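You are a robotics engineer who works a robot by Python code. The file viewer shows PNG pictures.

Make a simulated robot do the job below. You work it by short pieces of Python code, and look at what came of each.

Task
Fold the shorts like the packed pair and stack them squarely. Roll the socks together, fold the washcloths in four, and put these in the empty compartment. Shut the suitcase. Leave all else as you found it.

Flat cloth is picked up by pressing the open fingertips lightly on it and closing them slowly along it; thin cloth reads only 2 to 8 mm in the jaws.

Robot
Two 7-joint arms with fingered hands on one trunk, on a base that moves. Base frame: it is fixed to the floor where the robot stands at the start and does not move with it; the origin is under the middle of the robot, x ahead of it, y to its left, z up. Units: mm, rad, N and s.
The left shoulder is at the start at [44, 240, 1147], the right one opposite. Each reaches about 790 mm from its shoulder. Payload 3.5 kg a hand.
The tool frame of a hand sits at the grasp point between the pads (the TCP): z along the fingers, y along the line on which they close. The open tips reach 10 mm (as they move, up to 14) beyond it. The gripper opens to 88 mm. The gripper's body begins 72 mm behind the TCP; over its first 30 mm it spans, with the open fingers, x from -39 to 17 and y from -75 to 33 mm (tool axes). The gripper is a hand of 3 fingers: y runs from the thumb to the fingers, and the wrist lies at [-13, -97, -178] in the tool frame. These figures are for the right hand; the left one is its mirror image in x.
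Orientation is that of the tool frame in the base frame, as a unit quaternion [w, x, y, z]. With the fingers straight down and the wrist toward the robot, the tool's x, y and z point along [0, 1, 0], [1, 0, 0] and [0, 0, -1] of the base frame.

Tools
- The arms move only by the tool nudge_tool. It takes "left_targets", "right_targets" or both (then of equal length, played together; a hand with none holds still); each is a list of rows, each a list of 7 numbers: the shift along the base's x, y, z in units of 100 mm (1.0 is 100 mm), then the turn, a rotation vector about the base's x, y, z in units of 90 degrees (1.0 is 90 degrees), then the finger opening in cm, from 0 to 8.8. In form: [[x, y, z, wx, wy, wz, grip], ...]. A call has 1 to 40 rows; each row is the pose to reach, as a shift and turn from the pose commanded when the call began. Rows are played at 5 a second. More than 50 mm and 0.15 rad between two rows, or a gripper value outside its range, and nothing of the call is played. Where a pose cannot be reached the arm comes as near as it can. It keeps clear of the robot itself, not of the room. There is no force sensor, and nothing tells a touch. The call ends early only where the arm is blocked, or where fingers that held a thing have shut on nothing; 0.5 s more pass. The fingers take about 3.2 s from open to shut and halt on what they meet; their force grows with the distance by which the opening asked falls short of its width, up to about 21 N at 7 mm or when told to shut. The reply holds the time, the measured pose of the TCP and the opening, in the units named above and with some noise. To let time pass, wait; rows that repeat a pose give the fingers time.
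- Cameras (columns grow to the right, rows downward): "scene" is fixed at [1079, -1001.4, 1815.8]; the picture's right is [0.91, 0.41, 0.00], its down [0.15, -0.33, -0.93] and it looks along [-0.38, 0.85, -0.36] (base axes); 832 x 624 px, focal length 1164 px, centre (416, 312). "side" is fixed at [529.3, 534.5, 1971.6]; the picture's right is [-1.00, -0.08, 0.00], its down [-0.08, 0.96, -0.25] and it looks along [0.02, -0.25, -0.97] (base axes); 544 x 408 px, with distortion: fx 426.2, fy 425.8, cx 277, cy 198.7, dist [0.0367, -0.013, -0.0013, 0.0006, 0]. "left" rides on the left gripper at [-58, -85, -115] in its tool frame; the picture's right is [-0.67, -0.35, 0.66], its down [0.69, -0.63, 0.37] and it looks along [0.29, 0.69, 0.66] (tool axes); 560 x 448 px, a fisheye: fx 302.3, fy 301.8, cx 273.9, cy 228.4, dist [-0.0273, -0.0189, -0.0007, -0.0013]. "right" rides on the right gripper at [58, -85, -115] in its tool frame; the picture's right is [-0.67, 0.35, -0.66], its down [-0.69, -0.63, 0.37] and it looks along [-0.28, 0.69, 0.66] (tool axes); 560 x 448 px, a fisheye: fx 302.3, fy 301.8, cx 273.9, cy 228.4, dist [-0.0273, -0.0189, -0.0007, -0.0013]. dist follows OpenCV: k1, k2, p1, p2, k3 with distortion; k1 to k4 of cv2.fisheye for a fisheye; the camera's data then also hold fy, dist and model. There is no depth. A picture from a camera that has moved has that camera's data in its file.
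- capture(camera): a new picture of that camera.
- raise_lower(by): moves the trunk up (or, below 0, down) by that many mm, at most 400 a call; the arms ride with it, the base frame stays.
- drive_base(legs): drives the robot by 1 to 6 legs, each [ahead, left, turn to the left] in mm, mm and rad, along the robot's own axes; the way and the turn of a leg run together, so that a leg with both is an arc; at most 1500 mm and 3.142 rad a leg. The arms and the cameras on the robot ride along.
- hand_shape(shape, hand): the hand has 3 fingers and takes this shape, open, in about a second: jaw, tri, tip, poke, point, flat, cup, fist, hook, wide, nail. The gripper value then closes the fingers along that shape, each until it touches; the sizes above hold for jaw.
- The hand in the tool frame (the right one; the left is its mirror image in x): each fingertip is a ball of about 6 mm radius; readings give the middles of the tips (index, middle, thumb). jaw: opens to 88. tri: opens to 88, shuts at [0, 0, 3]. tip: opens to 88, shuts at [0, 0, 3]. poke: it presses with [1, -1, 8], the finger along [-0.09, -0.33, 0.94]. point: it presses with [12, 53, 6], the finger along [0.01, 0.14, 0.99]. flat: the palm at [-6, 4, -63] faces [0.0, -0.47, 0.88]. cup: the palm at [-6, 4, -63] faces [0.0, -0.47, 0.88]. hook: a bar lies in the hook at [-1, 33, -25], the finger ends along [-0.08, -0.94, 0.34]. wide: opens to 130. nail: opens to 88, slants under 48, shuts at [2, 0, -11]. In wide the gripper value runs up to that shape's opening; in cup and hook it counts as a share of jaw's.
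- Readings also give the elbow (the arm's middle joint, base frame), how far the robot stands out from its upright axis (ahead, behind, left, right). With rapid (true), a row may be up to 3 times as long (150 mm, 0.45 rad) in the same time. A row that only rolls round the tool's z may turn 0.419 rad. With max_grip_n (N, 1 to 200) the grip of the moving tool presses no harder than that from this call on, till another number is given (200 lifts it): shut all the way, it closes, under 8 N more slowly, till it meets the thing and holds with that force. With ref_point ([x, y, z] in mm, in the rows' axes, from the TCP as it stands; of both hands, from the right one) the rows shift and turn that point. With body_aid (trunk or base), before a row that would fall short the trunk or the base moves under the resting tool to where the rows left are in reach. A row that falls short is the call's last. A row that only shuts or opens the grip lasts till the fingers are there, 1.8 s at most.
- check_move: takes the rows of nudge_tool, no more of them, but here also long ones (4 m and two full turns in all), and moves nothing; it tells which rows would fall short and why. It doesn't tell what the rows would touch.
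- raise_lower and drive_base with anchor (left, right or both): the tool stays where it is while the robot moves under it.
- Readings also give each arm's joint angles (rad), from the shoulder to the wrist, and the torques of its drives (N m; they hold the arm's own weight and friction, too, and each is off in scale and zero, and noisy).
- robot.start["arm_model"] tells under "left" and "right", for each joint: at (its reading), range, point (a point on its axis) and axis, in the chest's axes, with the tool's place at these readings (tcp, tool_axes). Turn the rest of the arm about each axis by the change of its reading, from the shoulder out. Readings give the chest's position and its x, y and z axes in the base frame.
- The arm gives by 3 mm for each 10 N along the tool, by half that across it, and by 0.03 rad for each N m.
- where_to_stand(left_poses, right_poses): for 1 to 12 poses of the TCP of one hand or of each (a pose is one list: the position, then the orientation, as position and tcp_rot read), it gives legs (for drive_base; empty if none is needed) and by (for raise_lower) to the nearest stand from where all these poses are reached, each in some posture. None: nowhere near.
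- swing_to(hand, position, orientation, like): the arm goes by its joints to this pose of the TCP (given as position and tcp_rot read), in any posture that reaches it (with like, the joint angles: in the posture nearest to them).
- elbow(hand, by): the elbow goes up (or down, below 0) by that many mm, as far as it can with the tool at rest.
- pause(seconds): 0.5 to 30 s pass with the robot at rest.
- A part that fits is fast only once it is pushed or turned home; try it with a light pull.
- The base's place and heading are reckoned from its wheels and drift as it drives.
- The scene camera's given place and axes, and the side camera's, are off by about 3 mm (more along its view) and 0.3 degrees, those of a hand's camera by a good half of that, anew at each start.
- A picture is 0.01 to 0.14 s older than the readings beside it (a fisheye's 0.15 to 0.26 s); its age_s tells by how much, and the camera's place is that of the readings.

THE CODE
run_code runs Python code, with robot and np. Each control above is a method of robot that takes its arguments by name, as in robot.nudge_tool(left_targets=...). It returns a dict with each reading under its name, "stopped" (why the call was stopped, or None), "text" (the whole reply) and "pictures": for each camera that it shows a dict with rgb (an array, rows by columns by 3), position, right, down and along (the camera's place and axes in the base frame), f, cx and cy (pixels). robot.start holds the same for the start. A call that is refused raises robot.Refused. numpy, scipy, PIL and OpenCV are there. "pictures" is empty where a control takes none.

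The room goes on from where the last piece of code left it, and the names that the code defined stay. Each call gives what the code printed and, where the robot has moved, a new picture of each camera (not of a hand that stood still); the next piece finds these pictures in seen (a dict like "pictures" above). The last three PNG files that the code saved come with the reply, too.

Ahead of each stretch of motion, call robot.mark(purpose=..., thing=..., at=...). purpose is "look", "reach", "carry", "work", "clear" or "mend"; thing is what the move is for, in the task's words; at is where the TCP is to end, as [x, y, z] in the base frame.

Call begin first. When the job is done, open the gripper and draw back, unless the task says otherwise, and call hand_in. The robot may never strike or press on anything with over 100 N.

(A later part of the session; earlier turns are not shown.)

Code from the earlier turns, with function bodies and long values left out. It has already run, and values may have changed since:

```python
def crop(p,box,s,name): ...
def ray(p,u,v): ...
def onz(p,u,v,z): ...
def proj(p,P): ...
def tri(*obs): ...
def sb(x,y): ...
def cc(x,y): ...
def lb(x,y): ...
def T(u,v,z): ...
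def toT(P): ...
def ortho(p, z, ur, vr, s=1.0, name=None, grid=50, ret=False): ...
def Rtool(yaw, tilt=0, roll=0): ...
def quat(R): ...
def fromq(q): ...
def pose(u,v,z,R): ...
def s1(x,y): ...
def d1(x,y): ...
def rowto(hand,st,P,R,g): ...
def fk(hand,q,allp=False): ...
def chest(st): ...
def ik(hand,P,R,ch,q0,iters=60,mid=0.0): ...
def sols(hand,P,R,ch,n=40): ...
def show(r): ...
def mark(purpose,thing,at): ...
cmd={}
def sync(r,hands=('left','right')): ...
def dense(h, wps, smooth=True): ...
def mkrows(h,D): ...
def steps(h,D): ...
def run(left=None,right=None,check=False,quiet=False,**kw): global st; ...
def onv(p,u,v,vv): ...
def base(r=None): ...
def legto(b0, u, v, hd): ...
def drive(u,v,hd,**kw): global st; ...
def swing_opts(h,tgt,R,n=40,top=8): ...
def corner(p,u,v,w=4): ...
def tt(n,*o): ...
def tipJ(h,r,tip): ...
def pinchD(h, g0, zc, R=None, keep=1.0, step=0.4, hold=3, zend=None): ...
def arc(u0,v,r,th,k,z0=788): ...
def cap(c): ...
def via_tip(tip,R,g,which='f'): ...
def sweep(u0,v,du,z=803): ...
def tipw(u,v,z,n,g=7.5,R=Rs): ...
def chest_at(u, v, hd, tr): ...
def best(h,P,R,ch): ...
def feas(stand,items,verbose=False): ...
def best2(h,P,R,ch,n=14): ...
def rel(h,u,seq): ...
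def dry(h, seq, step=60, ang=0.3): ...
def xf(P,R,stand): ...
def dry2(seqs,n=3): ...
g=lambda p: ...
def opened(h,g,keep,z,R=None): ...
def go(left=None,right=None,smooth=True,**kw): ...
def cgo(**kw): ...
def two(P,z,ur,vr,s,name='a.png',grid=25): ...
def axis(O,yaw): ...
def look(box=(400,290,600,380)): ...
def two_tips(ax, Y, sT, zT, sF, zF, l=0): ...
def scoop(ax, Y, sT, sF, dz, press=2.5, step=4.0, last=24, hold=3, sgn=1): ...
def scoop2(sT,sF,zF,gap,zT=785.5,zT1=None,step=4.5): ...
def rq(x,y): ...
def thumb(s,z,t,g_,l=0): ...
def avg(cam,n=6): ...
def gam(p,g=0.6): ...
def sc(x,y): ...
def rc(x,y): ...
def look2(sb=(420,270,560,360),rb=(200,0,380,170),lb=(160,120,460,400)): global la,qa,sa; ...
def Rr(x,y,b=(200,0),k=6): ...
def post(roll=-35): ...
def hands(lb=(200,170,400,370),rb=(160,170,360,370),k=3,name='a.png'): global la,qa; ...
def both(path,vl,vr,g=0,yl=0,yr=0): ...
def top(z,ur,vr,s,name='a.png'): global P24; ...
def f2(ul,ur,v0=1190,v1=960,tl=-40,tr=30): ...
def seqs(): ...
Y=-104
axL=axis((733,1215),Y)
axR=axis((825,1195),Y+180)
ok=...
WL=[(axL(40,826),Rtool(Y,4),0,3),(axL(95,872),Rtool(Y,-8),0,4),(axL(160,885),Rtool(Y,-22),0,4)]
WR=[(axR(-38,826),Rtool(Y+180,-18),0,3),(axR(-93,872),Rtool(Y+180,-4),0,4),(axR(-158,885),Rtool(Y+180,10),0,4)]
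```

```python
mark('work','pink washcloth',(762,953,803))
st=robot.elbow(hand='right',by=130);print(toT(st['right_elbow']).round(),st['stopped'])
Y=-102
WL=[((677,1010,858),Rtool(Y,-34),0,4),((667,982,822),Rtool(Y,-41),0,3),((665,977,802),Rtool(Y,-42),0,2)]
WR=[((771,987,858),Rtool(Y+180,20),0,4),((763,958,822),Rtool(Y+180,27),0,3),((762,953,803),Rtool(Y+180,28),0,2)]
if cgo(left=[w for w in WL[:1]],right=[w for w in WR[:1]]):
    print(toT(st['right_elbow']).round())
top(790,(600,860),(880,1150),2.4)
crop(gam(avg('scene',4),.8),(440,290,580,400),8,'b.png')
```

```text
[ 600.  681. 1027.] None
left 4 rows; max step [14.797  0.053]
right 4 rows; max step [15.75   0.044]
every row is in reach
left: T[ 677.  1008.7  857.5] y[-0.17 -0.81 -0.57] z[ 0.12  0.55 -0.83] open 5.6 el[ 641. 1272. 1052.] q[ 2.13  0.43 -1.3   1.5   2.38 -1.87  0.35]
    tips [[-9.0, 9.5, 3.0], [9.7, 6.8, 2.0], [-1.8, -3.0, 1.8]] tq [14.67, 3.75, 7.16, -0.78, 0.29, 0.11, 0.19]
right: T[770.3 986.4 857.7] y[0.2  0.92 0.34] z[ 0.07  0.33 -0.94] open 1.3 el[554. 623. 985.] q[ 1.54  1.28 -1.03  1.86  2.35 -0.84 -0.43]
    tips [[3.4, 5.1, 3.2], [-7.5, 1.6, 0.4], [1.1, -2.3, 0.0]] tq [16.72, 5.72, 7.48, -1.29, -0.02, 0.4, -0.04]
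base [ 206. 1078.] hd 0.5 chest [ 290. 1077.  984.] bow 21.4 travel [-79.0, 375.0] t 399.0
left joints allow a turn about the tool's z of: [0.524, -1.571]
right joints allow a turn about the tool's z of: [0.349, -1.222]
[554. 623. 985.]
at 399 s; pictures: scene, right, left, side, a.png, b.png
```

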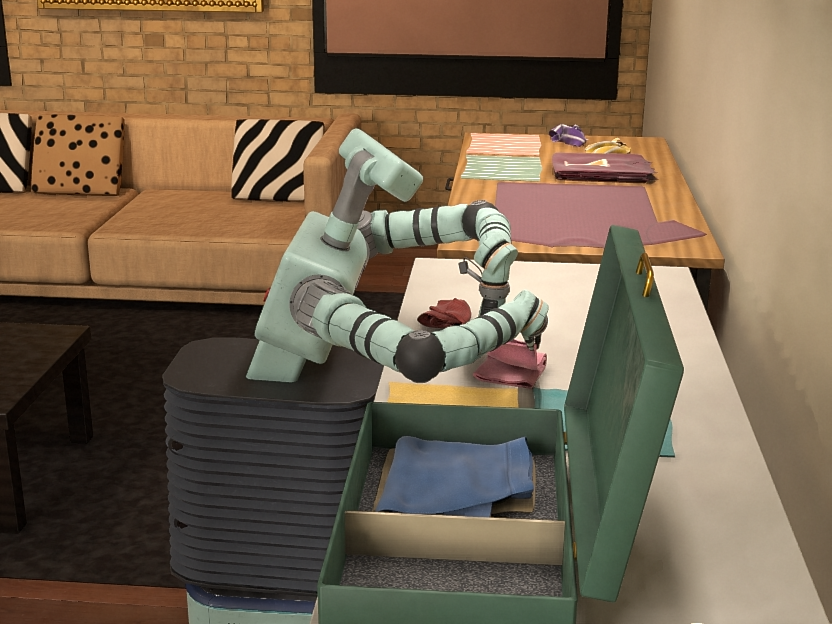

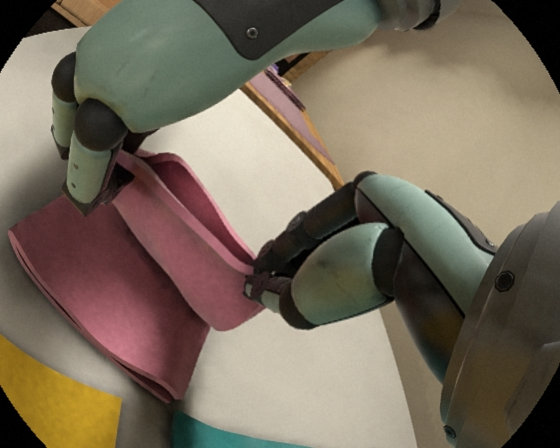

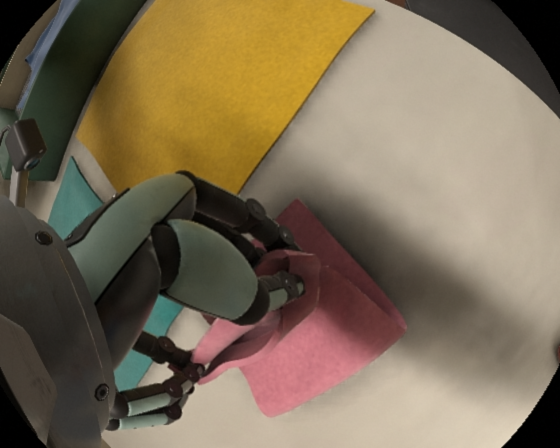

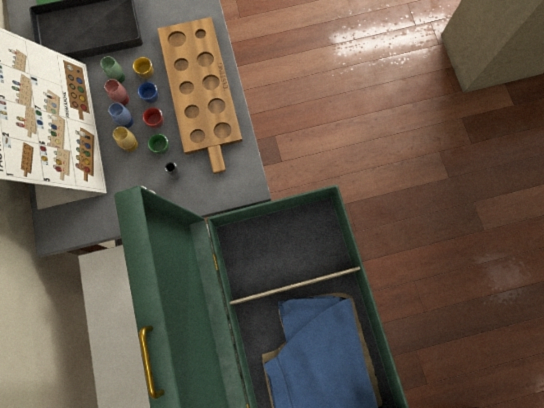

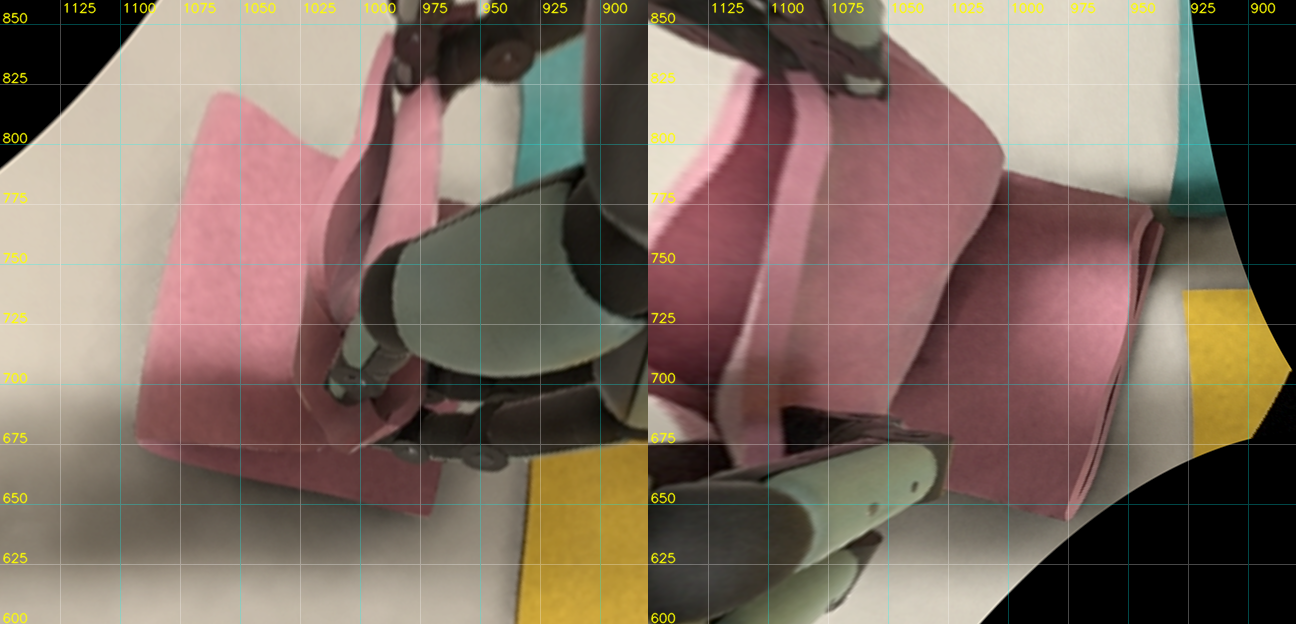

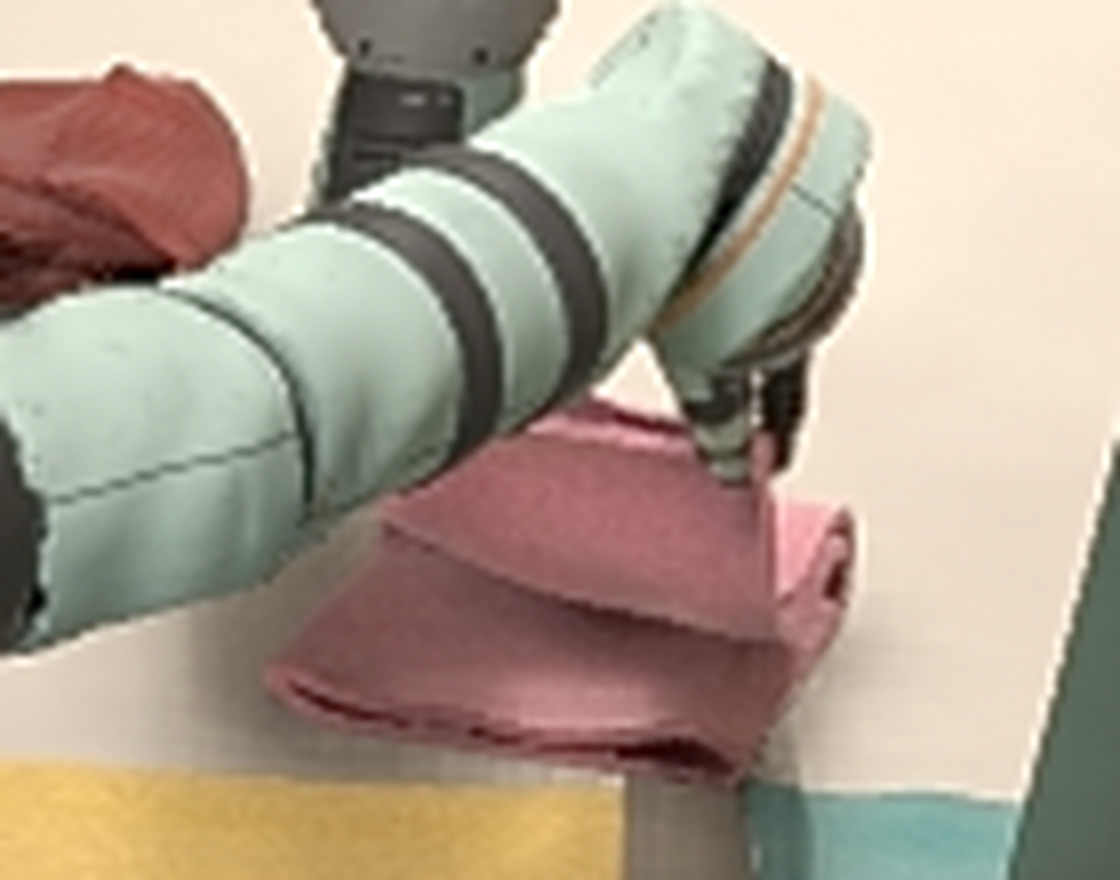

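```python
st=robot.elbow(hand='right',by=70);print(toT(st['right_elbow']).round(),st['stopped'])
WL=[((668,984,836),Rtool(Y,-41),0,3),((665,977,802),Rtool(Y,-44),0,4)]
WR=[((763,959,836),Rtool(Y+180,26),0,3),((762,952,803),Rtool(Y+180,28),0,4)]
cgo(left=WL,right=WR)
top(790,(600,860),(880,1150),2.4)
crop(gam(avg('scene',4),.8),(440,290,580,400),8,'b.png')
```

```text
[ 553.  633. 1056.] None
left 7 rows; max step [15.336  0.041]
right 7 rows; max step [16.022  0.035]
every row is in reach
left: T[665.4 975.  802.2] y[-0.15 -0.7  -0.7 ] z[ 0.14  0.68 -0.72] open 5.2 el[ 629. 1205. 1030.] q[ 2.14  0.19 -1.43  1.31  2.34 -1.91  0.39]
    tips [[-9.0, 9.5, 3.0], [9.7, 6.8, 2.0], [-1.1, -3.5, 1.7]] tq [13.18, 2.84, 6.43, -0.28, 0.59, 0.21, 0.15]
right: T[760.6 951.6 803. ] y[0.18 0.86 0.47] z[ 0.1   0.46 -0.88] open 1.3 el[524. 597. 976.] q[ 1.41  1.39 -1.17  1.88  2.74 -0.64 -1.06]
    tips [[3.4, 5.1, 3.2], [-7.5, 1.6, 0.4], [1.1, -2.3, 0.0]] tq [13.65, 6.98, 7.17, -1.67, 0.0, 0.41, -0.15]
base [ 206. 1078.] hd 0.5 chest [ 290. 1077.  983.] bow 21.5 travel [-79.0, 375.0] t 402.0
left joints allow a turn about the tool's z of: [0.524, -0.698]
right joints allow a turn about the tool's z of: [0.524, -1.396]
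at 402 s; pictures: scene, right, left, side, a.png, b.png
```

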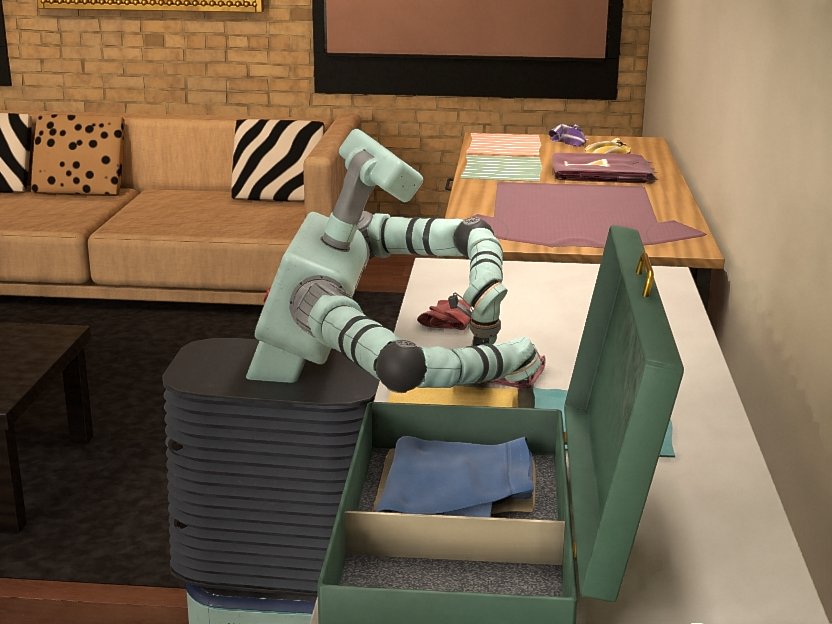

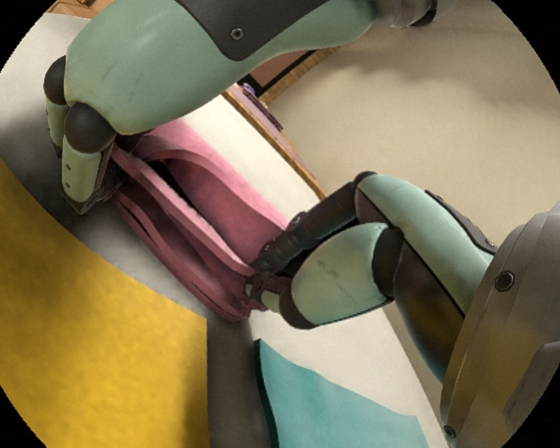

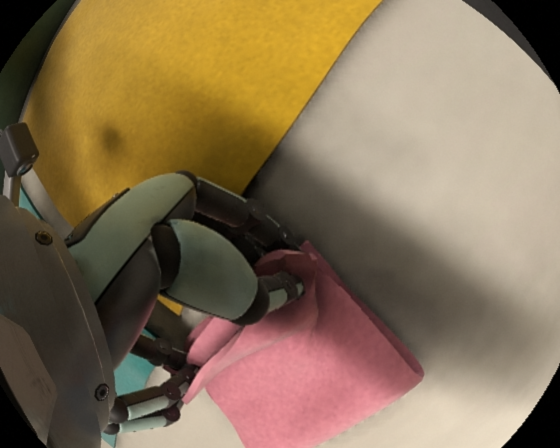

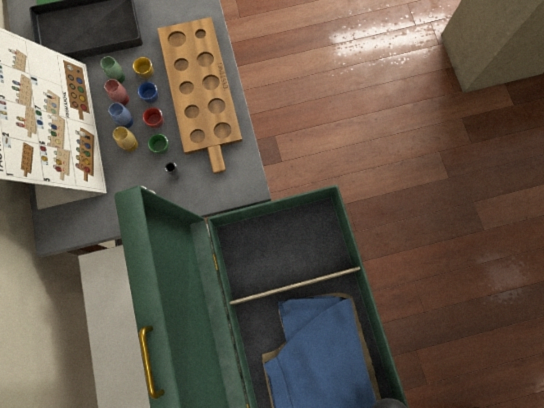

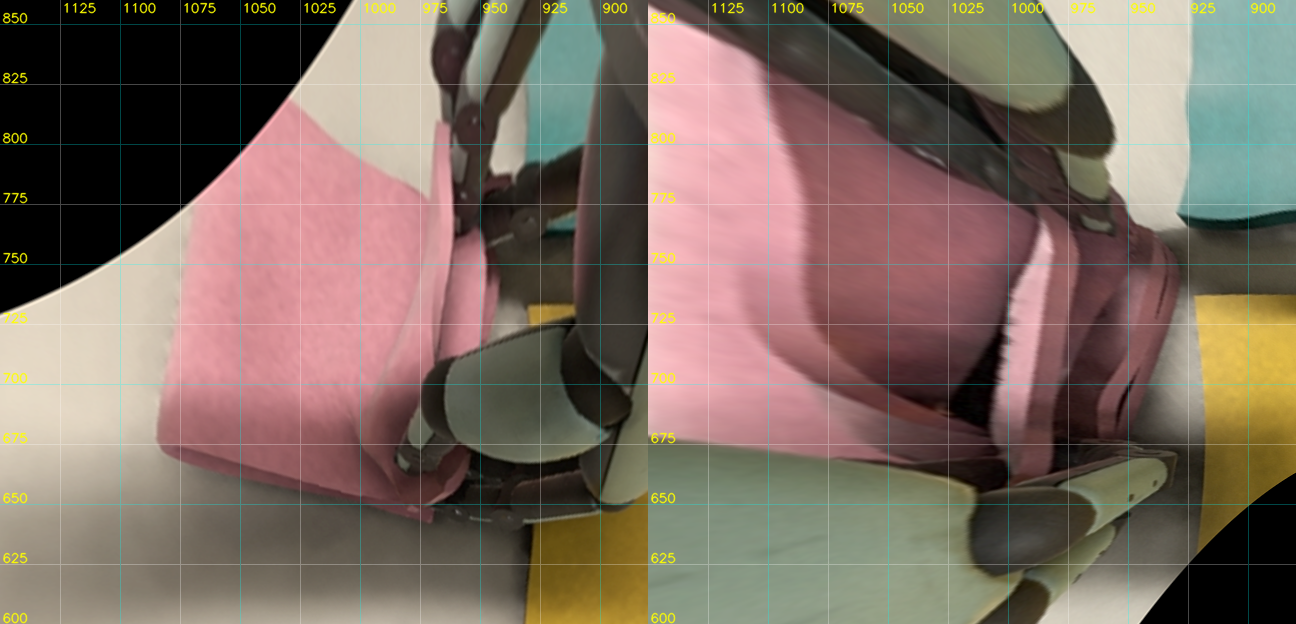

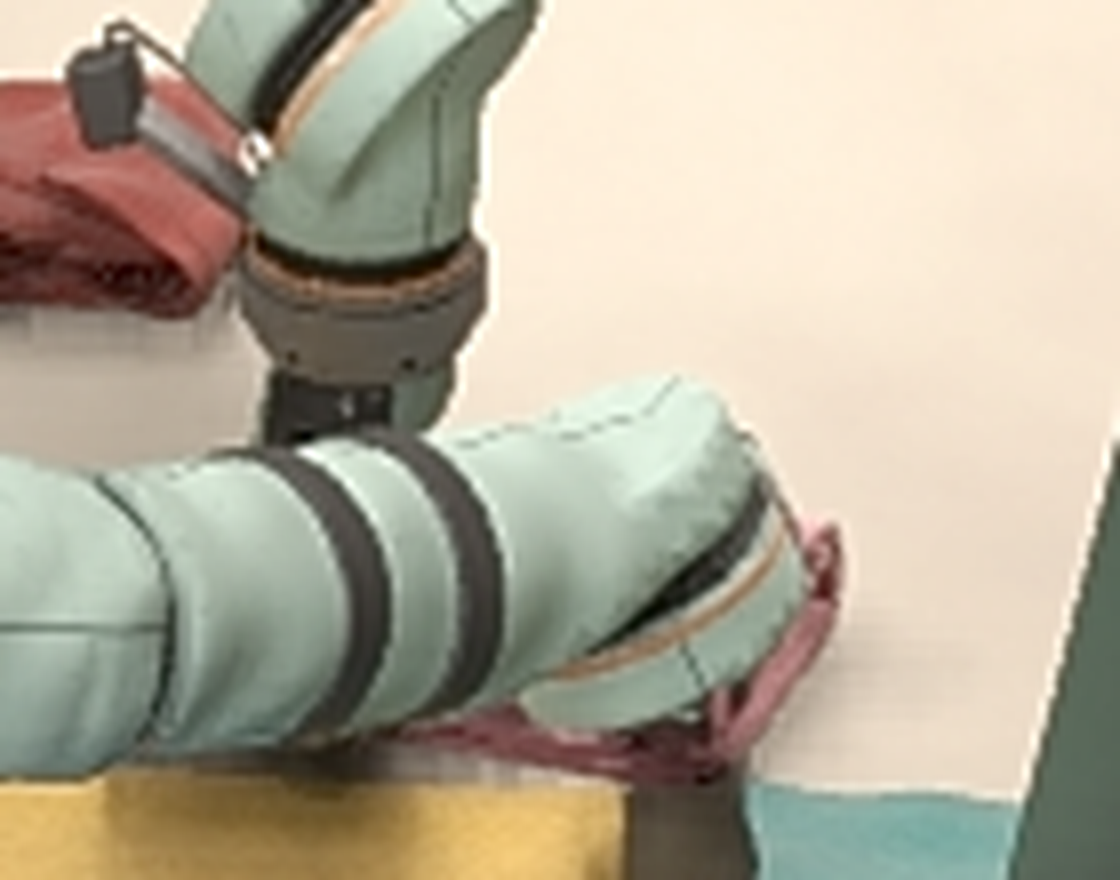

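```python
mark('clear','pink washcloth',(745,900,890))
d=axis((0,0),Y)
pl=np.array(cmd['left'][0]);pr=np.array(cmd['right'][0])
WL=[(pl+d(1,3),None,1.4,3),(pl+d(8,7),None,2.2,3),(pl+d(30,18),Rtool(Y,-40),2.6,3),(pl+d(30,75,-20),Rtool(Y+8,-22),3.0,4),((600,1060,930),Rtool(Y+35,-5),3.6,6)]
WR=[(pr+d(5,2),None,1.2,3),(pr+d(14,5),None,2.0,3),(pr+d(38,12),Rtool(Y+180,26),2.4,3),(pr+d(45,65),Rtool(Y+180,12),3.0,4),((735,960,895),Rtool(Y+180,-4),4.0,6)]
cgo(left=WL,right=WR)
top(790,(600,860),(880,1150),2.4)
crop(gam(avg('scene',4),.8),(440,290,580,400),8,'b.png')
```

```text
left 19 rows; max step [29.428  0.093]
right 19 rows; max step [16.65   0.061]
every row is in reach
left: T[ 600.5 1059.4  929.6] y[ 0.39 -0.92 -0.09] z[-0.04  0.08 -1.  ] open 34.7 el[ 611. 1423. 1087.] q[ 2.12  0.95 -1.11  2.23  2.06 -1.4   1.08]
    tips [[-5.5, 23.8, 3.0], [10.4, 23.8, 2.8], [0.6, -24.8, 1.8]] tq [11.08, 2.34, 6.26, -2.78, -0.17, 0.08, 0.11]
right: T[734.6 959.7 894.4] y[ 0.21  0.97 -0.07] z[-0.01 -0.07 -1.  ] open 38.3 el[ 565.  640. 1039.] q[ 1.83  1.28 -1.11  1.91  2.33 -1.35  0.08]
    tips [[4.8, 25.7, 4.5], [-9.5, 26.0, 4.1], [-0.5, -25.8, 2.6]] tq [15.43, 4.24, 7.36, -1.56, 0.16, 0.29, -0.03]
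base [ 206. 1078.] hd 0.5 chest [ 290. 1078.  983.] bow 21.5 travel [-79.0, 375.0] t 406.9
left joints allow a turn about the tool's z of: [1.222, -0.698]
right joints allow a turn about the tool's z of: [2.793, -0.698]
at 407 s; pictures: scene, right, left, side, a.png, b.png
```

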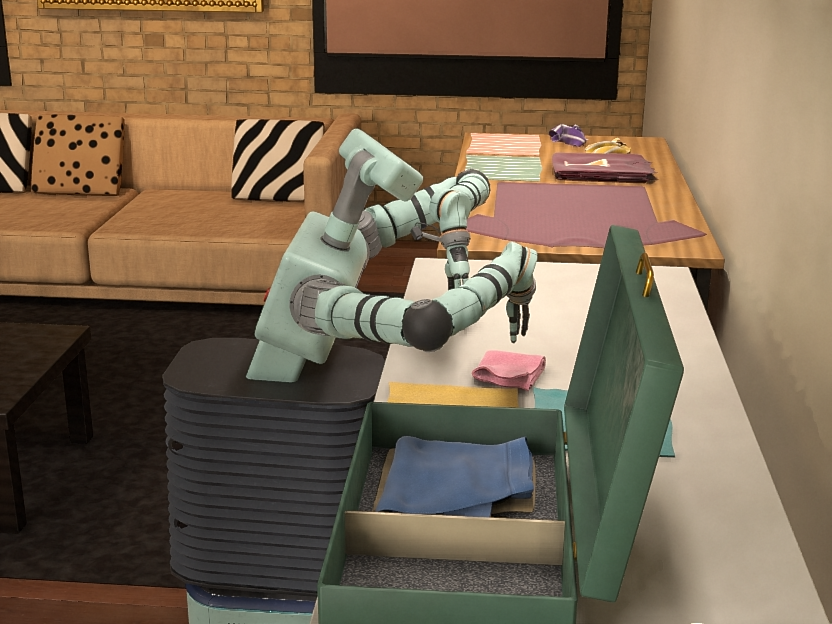

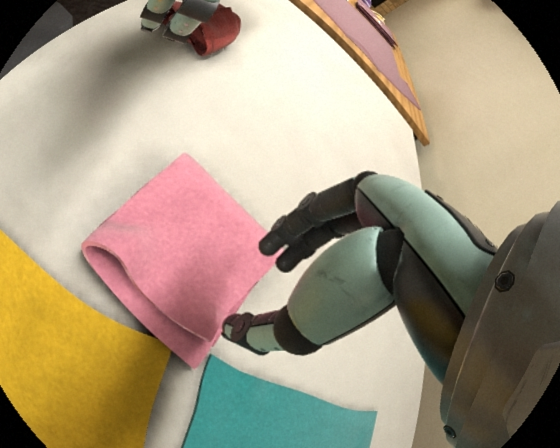

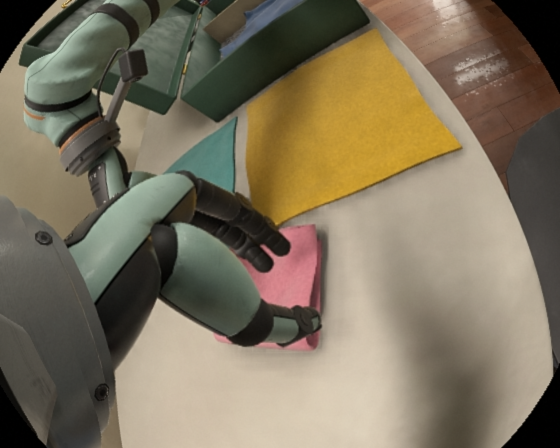

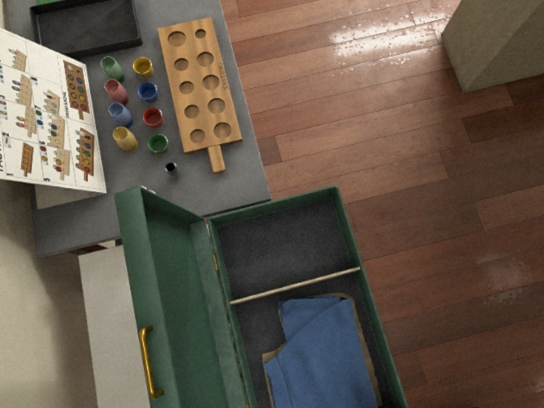

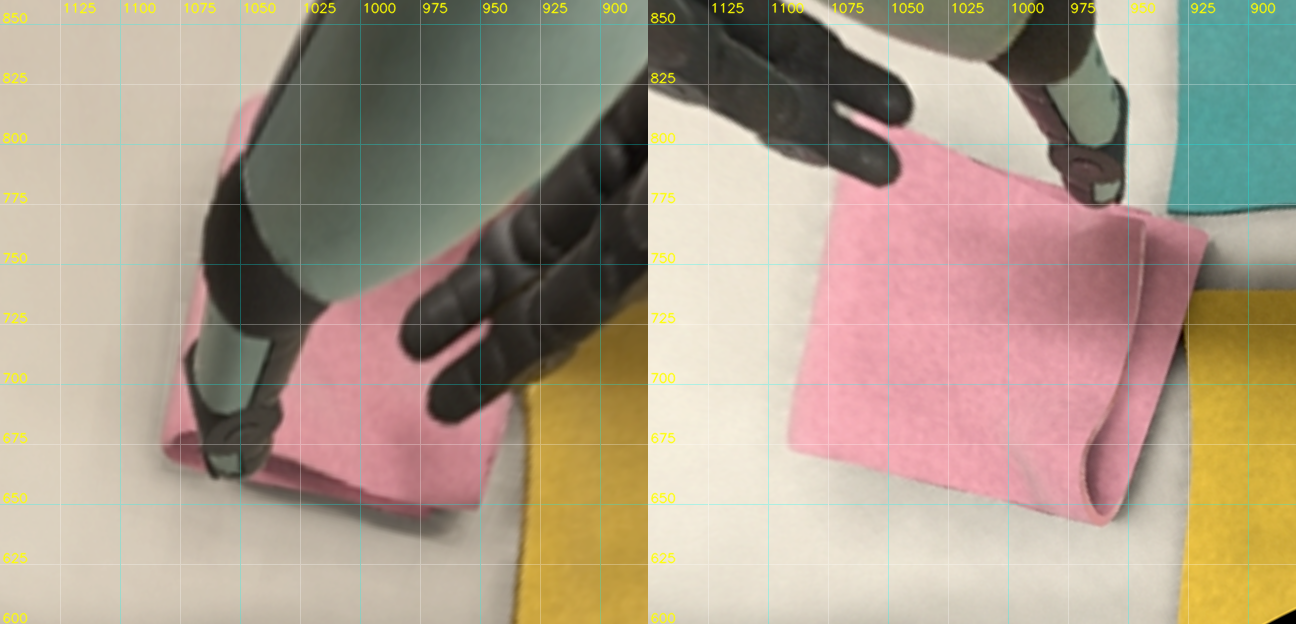

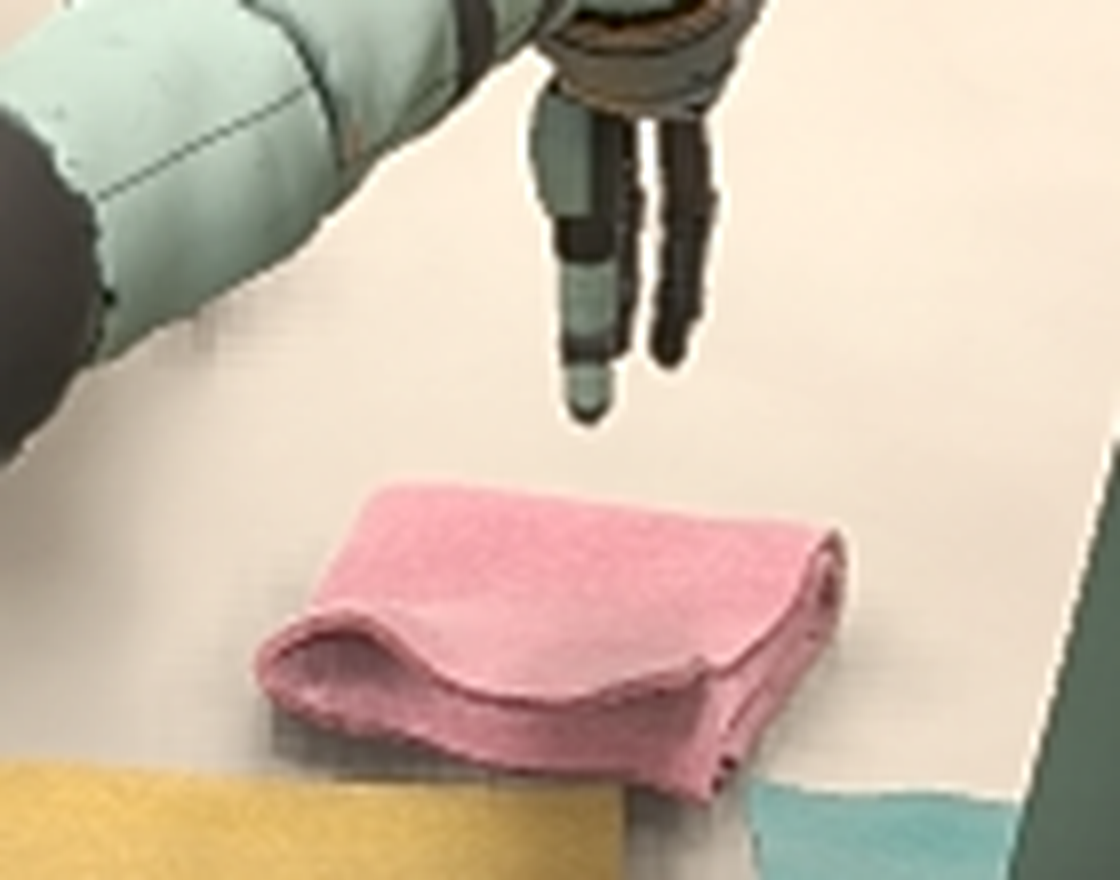

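```python
lay=[('right',(520,135,1060),Rtool(0,-35)),('right',(500,135,940),Rtool(0,-35)),('right',(560,135,850),Rtool(0,-40)),('right',(610,135,803),Rtool(0,-42)),('right',(650,135,815),Rtool(0,-42))]
for sd in [(200,795,0,80),(200,795,0,150),(200,760,0,80),(150,795,0,80),(110,795,0,80),(110,720,0,80),(200,700,0,80),(200,795,-10,80)]:
    print(sd,feas(sd,lay))
fold=lambda h,v:[(h,(495,v,789),Rtool(0,2.5)),(h,(540,v,870),Rtool(0,-15)),(h,(640,v,885),Rtool(0,-30)),(h,(730,v,798),Rtool(0,-46))]
for sd in [(200,795,0,80),(200,795,0,200),(190,795,0,300),(150,795,0,200),(110,795,0,80),(110,795,0,140)]:
    print(sd,feas(sd,fold('left',908)),feas(sd,fold('right',688)))
print(st['text'][-1500:])
```

```text
(200, 795, 0, 80) [-1.0, 0.29, 0.42, 0.53, 0.62]
(200, 795, 0, 150) [0.26, 0.4, 0.6, 0.77, 0.4]
(200, 760, 0, 80) [0.02, 0.24, 0.44, 0.48, 0.58]
(150, 795, 0, 80) [-1.0, 0.32, 0.45, 0.67, -1.0]
(110, 795, 0, 80) [0.02, 0.33, 0.49, -1.0, -1.0]
(110, 720, 0, 80) [0.02, 0.29, 0.4, 0.63, 0.57]
(200, 700, 0, 80) [0.02, 0.18, 0.38, 0.5, 0.5]
(200, 795, -10, 80) [-1.0, 0.3, 0.49, 0.64, 0.58]
(200, 795, 0, 80) [-1.0, -1.0, 0.35, 0.46] [-1.0, -1.0, 0.37, 0.46]
(200, 795, 0, 200) [-1.0, 0.03, 0.57, 0.84] [-1.0, 0.05, 0.58, 0.84]
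(190, 795, 0, 300) [0.4, 0.35, 0.9, -1.0] [0.41, 0.36, 0.9, -1.0]
(150, 795, 0, 200) [0.07, 0.2, 0.78, 0.49] [0.08, 0.21, 0.79, 0.46]
(110, 795, 0, 80) [-1.0, 0.13, 0.53, 0.46] [-1.0, 0.14, 0.53, 0.46]
(110, 795, 0, 140) [-1.0, 0.2, 0.76, 0.56] [-1.0, 0.22, 0.76, 0.53]
clock: 406.9
left_position: [208.2, 1199.8, 929.6]
left_tcp_rot: [-0.04, 0.93, 0.364, -0.017]
left_opening: 34.7
left_shape: jaw
left_fingertips: [[-5.5, 23.8, 3.0], [10.4, 23.8, 2.8], [0.6, -24.8, 1.8]]
left_joint angles: [2.117, 0.949, -1.112, 2.229, 2.058, -1.403, 1.075]
left_joint torques: [11.08, 2.34, 6.26, -2.78, -0.17, 0.08, 0.11]
left_elbow: [95.0, 1546.0, 1087.0]
right_position: [368.1, 1151.2, 894.4]
right_tcp_rot: [0.003, -0.065, 0.997, -0.035]
right_opening: 38.3
right_shape: jaw
right_fingertips: [[4.8, 25.7, 4.5], [-9.5, 26.0, 4.1], [-0.5, -25.8, 2.6]]
right_joint angles: [1.826, 1.279, -1.108, 1.909, 2.33, -1.354, 0.079]
right_joint torques: [15.43, 4.24, 7.36, -1.56, 0.16, 0.29, -0.03]
right_elbow: [316.0, 793.0, 1039.0]
left joints allow a turn about the tool's z of: [1.222, -0.698]
right joints allow a turn about the tool's z of: [2.793, -0.698]
trunk travel left (down, up): [-79.0, 375.0]
robot x, y, heading: [-169.4, 1084.2, 0.353]
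stands out: [580.0, 250.0, 400.0, 500.0]
chest position: [-89.9, 1112.4, 983.2]
chest axes: [[0.8743, 0.3186, -0.3661], [-0.3421, 0.9397, 0.0009], [0.3443, 0.1244, 0.9306]]
at 407 s; pictures: none, as the robot has not moved
```

```python
lay=[('right',(520,140,1050),Rtool(0,-35)),('right',(560,140,850),Rtool(0,-40)),('right',(605,140,803),Rtool(0,-42)),('right',(640,140,815),Rtool(0,-42))]
for sd in [(u,v,0,tr) for v in (740,700,660) for u,tr in ((130,190),(150,210),(170,240))]:
    print(sd,feas(sd,lay),feas(sd,fold('left',908)),feas(sd,fold('right',688)),chest_at(*sd)[0].round() if isinstance(chest_at(*sd),tuple) else '')
```

```text
(130, 740, 0, 190) [0.38, 0.79, 0.44, -1.0] [0.02, 0.19, 0.8, 0.36] [0.21, 0.36, 0.94, -1.0] [ -98.  751. 1116.]
(150, 740, 0, 210) [0.39, 0.81, 0.52, -1.0] [0.04, 0.17, 0.76, 0.51] [0.23, 0.34, 0.91, -1.0] [ -86.  755. 1138.]
(170, 740, 0, 240) [0.44, 0.86, 0.47, -1.0] [0.14, 0.18, 0.76, 0.49] [0.29, 0.35, 0.9, -1.0] [ -77.  759. 1170.]
(130, 700, 0, 190) [0.36, 0.78, 0.79, 0.43] [-1.0, 0.18, 0.79, 0.43] [0.31, 0.44, 0.9, -1.0] [ -84.  713. 1116.]
(150, 700, 0, 210) [0.41, 0.81, 0.84, 0.53] [0.03, 0.16, 0.76, 0.55] [0.33, 0.43, 0.95, -1.0] [ -72.  718. 1138.]
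(170, 700, 0, 240) [0.48, 0.87, 0.81, 0.51] [0.12, 0.17, 0.74, 0.53] [0.39, 0.44, 0.96, -1.0] [ -63.  721. 1170.]
(130, 660, 0, 190) [0.37, 0.78, 0.9, 0.76] [-1.0, 0.19, 0.8, 0.41] [0.37, 0.55, 0.87, -1.0] [ -71.  676. 1116.]
(150, 660, 0, 210) [0.42, 0.82, 0.93, 0.82] [0.04, 0.17, 0.76, 0.54] [0.44, 0.54, 0.87, -1.0] [ -59.  680. 1138.]
(170, 660, 0, 240) [0.5, 0.89, 0.98, 0.8] [0.13, 0.18, 0.75, 0.52] [0.5, 0.54, 0.84, -1.0] [ -50.  683. 1170.]
at 407 s; pictures: none, as the robot has not moved
```

```python
Y=78;axR=axis((742,1072),Y)
mark('reach','pink washcloth',axR(-30,792))
ok=cgo(right=[two_tips(axR,Y,-44,850,14,838)+(5,),two_tips(axR,Y,-44,812,14,796)+(3,)],left=[((560,1130,940),Rtool(-45,-10),3.6,5),(None,None,None,3)])
top(792,(620,860),(900,1150),2.6)
```

```text
left 8 rows; max step [24.047  0.079]
right 8 rows; max step [31.183  0.027]
every row is in reach
left: T[ 560.8 1129.7  940.3] y[ 0.69 -0.7  -0.17] z[-0.13  0.12 -0.98] open 34.7 el[ 560. 1469. 1137.] q[ 2.32  1.18 -1.19  2.45  2.23 -1.5   1.52]
    tips [[-5.5, 23.8, 3.0], [10.4, 23.8, 2.8], [0.6, -24.8, 1.8]] tq [8.63, 0.59, 4.86, -4.42, -0.28, 0.02, 0.05]
right: T[ 738.6 1058.6  806.1] y[ 0.2   0.94 -0.27] z[-0.06 -0.26 -0.96] open 46.8 el[ 633.  743. 1018.] q[ 1.9   0.87 -1.34  1.75  2.07 -1.35  0.32]
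    tips [[4.6, 29.7, 4.1], [-8.6, 29.5, 4.3], [0.2, -29.5, 2.5]] tq [19.73, 3.53, 7.4, -1.32, 0.07, 0.15, 0.01]
base [ 206. 1078.] hd 0.5 chest [ 290. 1078.  983.] bow 21.5 travel [-79.0, 375.0] t 409.0
left joints allow a turn about the tool's z of: [1.396, -0.524]
right joints allow a turn about the tool's z of: [1.222, -1.047]
at 409 s; pictures: scene, right, left, side, a.png
```

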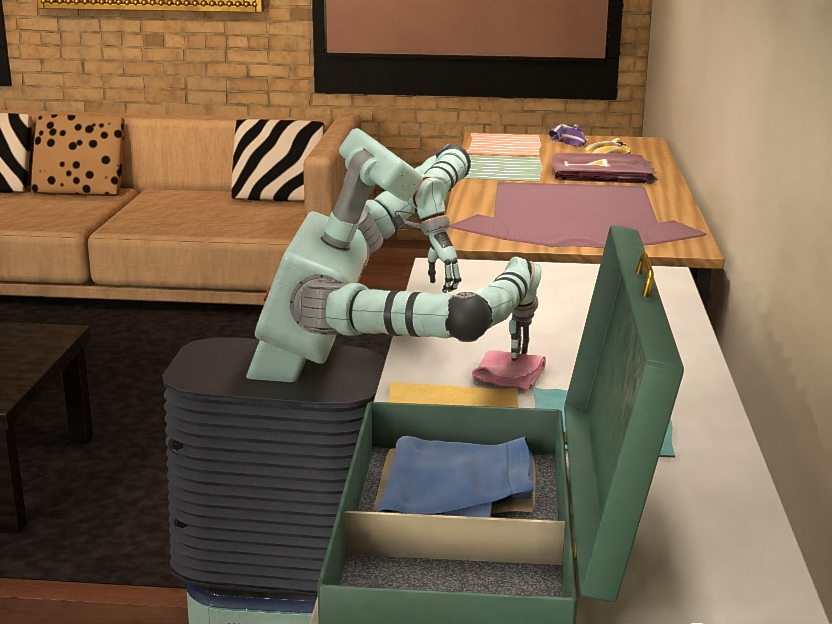

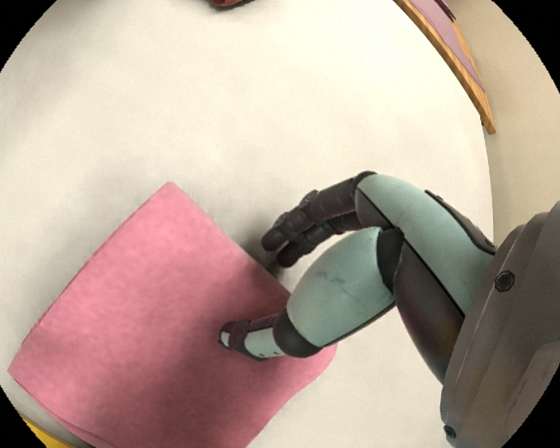

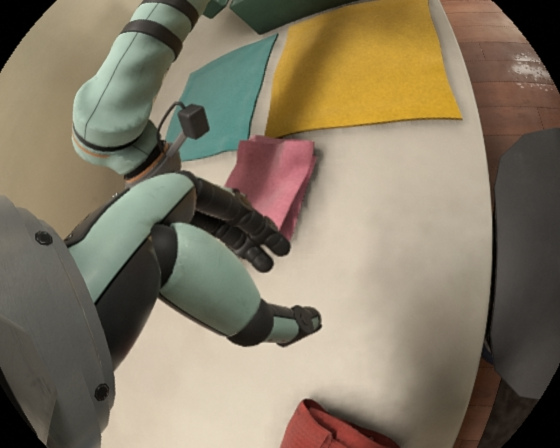

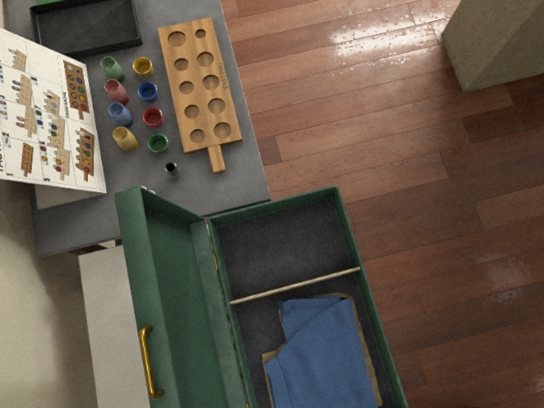

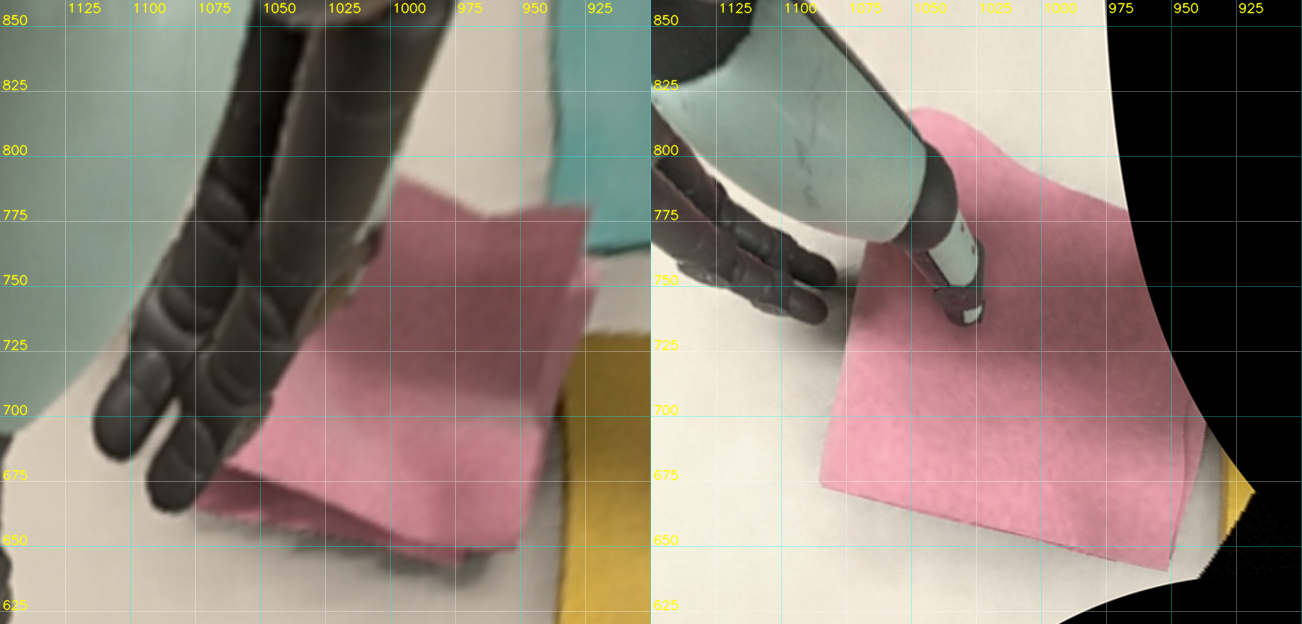

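```python
def scoop(h,ax,Y,sT,zT,s0,s1,z1=785,n=10,z0=782.5):
    D=[two_tips(ax,Y,sT,zT,s0+(s1-s0)*f,z0+(z1-z0)*f**4) for f in np.linspace(0,1,n+1)[1:]]
    p,R,g=D[-1]
    D+=[(p+[0,0,1],R,max(g-.5,0)),(p+[0,0,2],R,0.0),(p+[0,0,3],R,0.0),(p+[0,0,3],R,0.0)]
    return D
D=dense('right',[two_tips(axR,Y,-44,799.5,12,782.5)+(3,)])+scoop('right',axR,Y,-44,799.5,12,-21)
run(None,D)
qa=gam(avg('right',2),.8);crop(qa,(120,130,400,400),3.5,'a.png')
crop(gam(avg('scene',4),.8),(440,290,580,400),8,'b.png')
```

```text
left: T[ 560.9 1129.8  940.3] y[ 0.69 -0.7  -0.17] z[-0.13  0.12 -0.98] open 34.7 el[ 560. 1469. 1137.] q[ 2.32  1.18 -1.19  2.45  2.23 -1.5   1.52]
    tips [[-5.5, 23.8, 3.0], [10.4, 23.8, 2.8], [0.6, -24.8, 1.8]] tq [9.14, 0.97, 4.59, -4.3, -0.27, -0.01, 0.13]
right: T[ 735.5 1041.6  797.7] y[ 0.18  0.83 -0.53] z[-0.11 -0.52 -0.85] open 8.5 el[ 642.  785. 1040.] q[ 2.02  0.75 -1.48  1.63  2.22 -1.6   0.42]
    tips [[3.4, 8.8, 3.0], [-8.6, 9.5, 2.8], [0.8, -9.0, 1.8]] tq [18.31, 4.41, 6.62, -1.35, 0.07, -0.05, -0.08]
base [ 206. 1078.] hd 0.5 chest [ 290. 1078.  983.] bow 21.5 travel [-79.0, 375.0] t 413.4
right joints allow a turn about the tool's z of: [1.745, -0.873]
at 414 s; pictures: scene, right, side, a.png, b.png
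```

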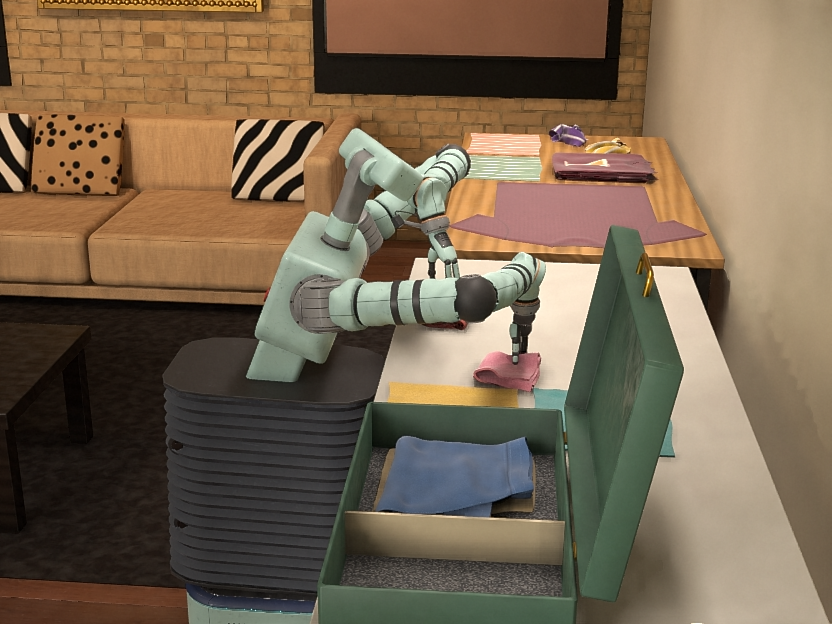

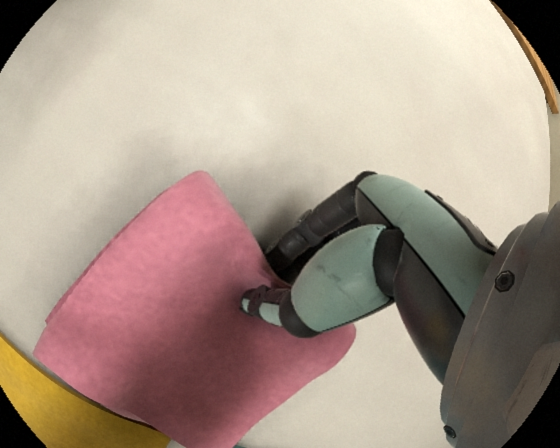

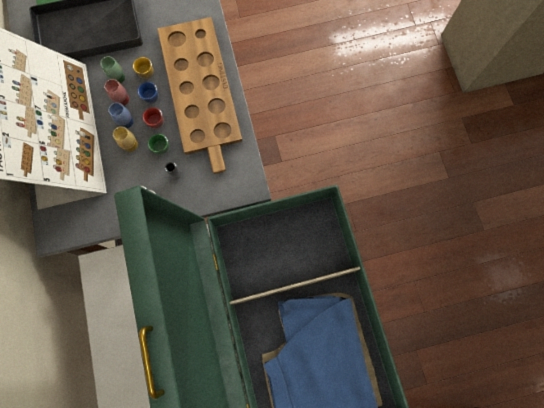

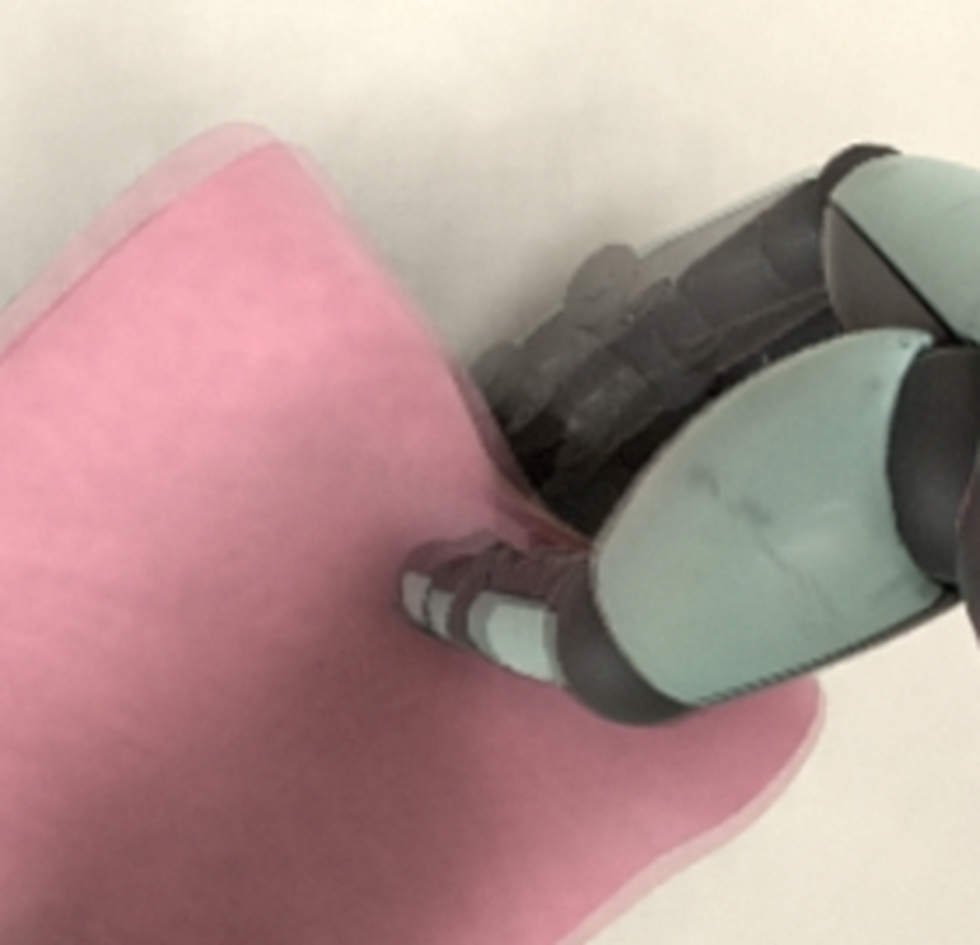

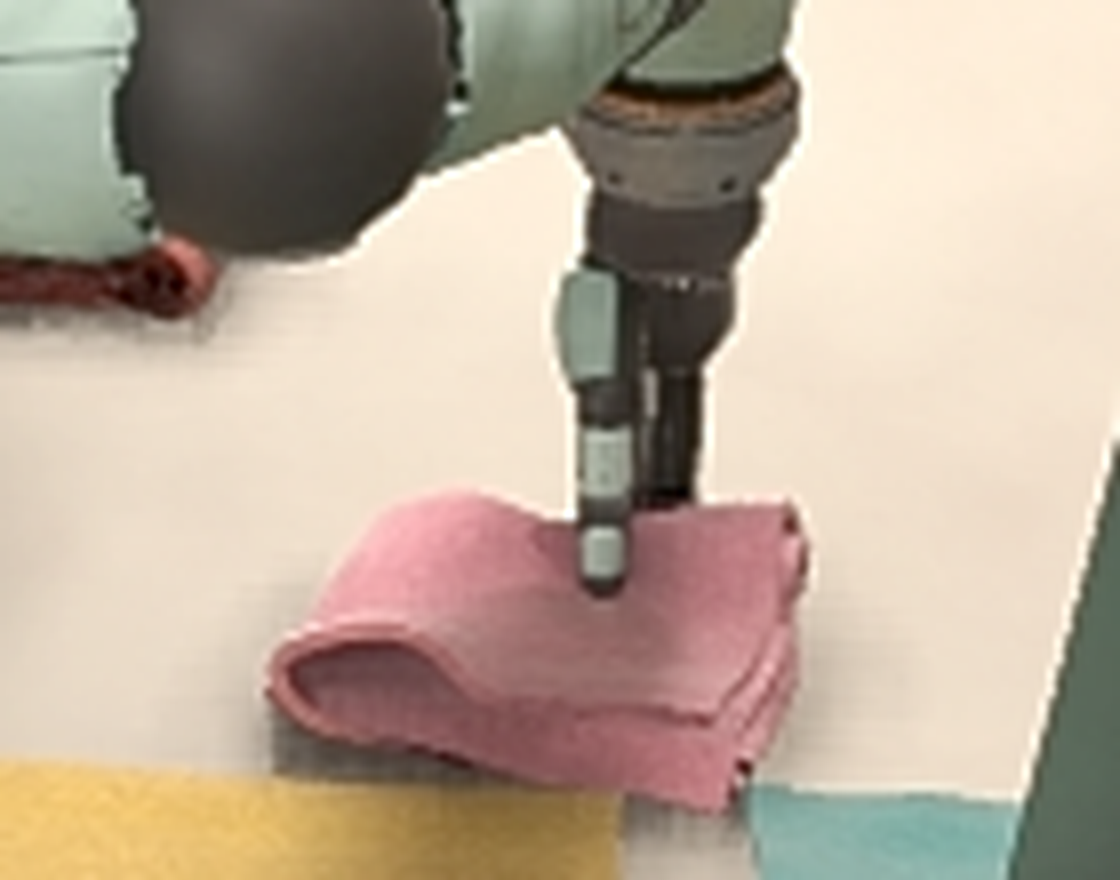

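```python
mark('carry','pink washcloth',(728,1010,870))
cgo(right=[((734,1036,825),None,0,3),((728,1012,870),Rtool(Y,-25),0,4)])
qa=gam(avg('right',2),.8);crop(qa,(60,130,400,440),3,'a.png')
crop(gam(avg('scene',4),.8),(440,290,580,400),8,'b.png')
crop(gam(avg('left',2),.8),(140,60,380,280),4,'c.png')
```

```text
right 7 rows; max step [17.017  0.032]
every row is in reach
left: T[ 560.9 1129.6  940.2] y[ 0.69 -0.7  -0.17] z[-0.13  0.12 -0.98] open 34.7 el[ 560. 1469. 1137.] q[ 2.32  1.18 -1.19  2.45  2.23 -1.5   1.52]
    tips [[-5.5, 23.8, 3.0], [10.4, 23.8, 2.8], [0.6, -24.8, 1.8]] tq [9.41, 0.78, 4.92, -4.36, -0.24, -0.01, 0.09]
right: T[ 727.7 1011.5  869.2] y[ 0.19  0.89 -0.42] z[-0.09 -0.41 -0.91] open 4.9 el[ 618.  733. 1071.] q[ 2.08  0.96 -1.38  1.76  2.33 -1.61  0.38]
    tips [[11.4, 6.1, 3.1], [-7.3, 10.4, 3.0], [1.3, -10.0, 1.2]] tq [17.8, 3.26, 7.54, -2.01, 0.13, 0.2, -0.11]
base [ 206. 1078.] hd 0.5 chest [ 290. 1078.  983.] bow 21.5 travel [-79.0, 375.0] t 416.0
right joints allow a turn about the tool's z of: [2.443, -0.698]
at 416 s; pictures: scene, right, side, a.png, b.png, c.png
```

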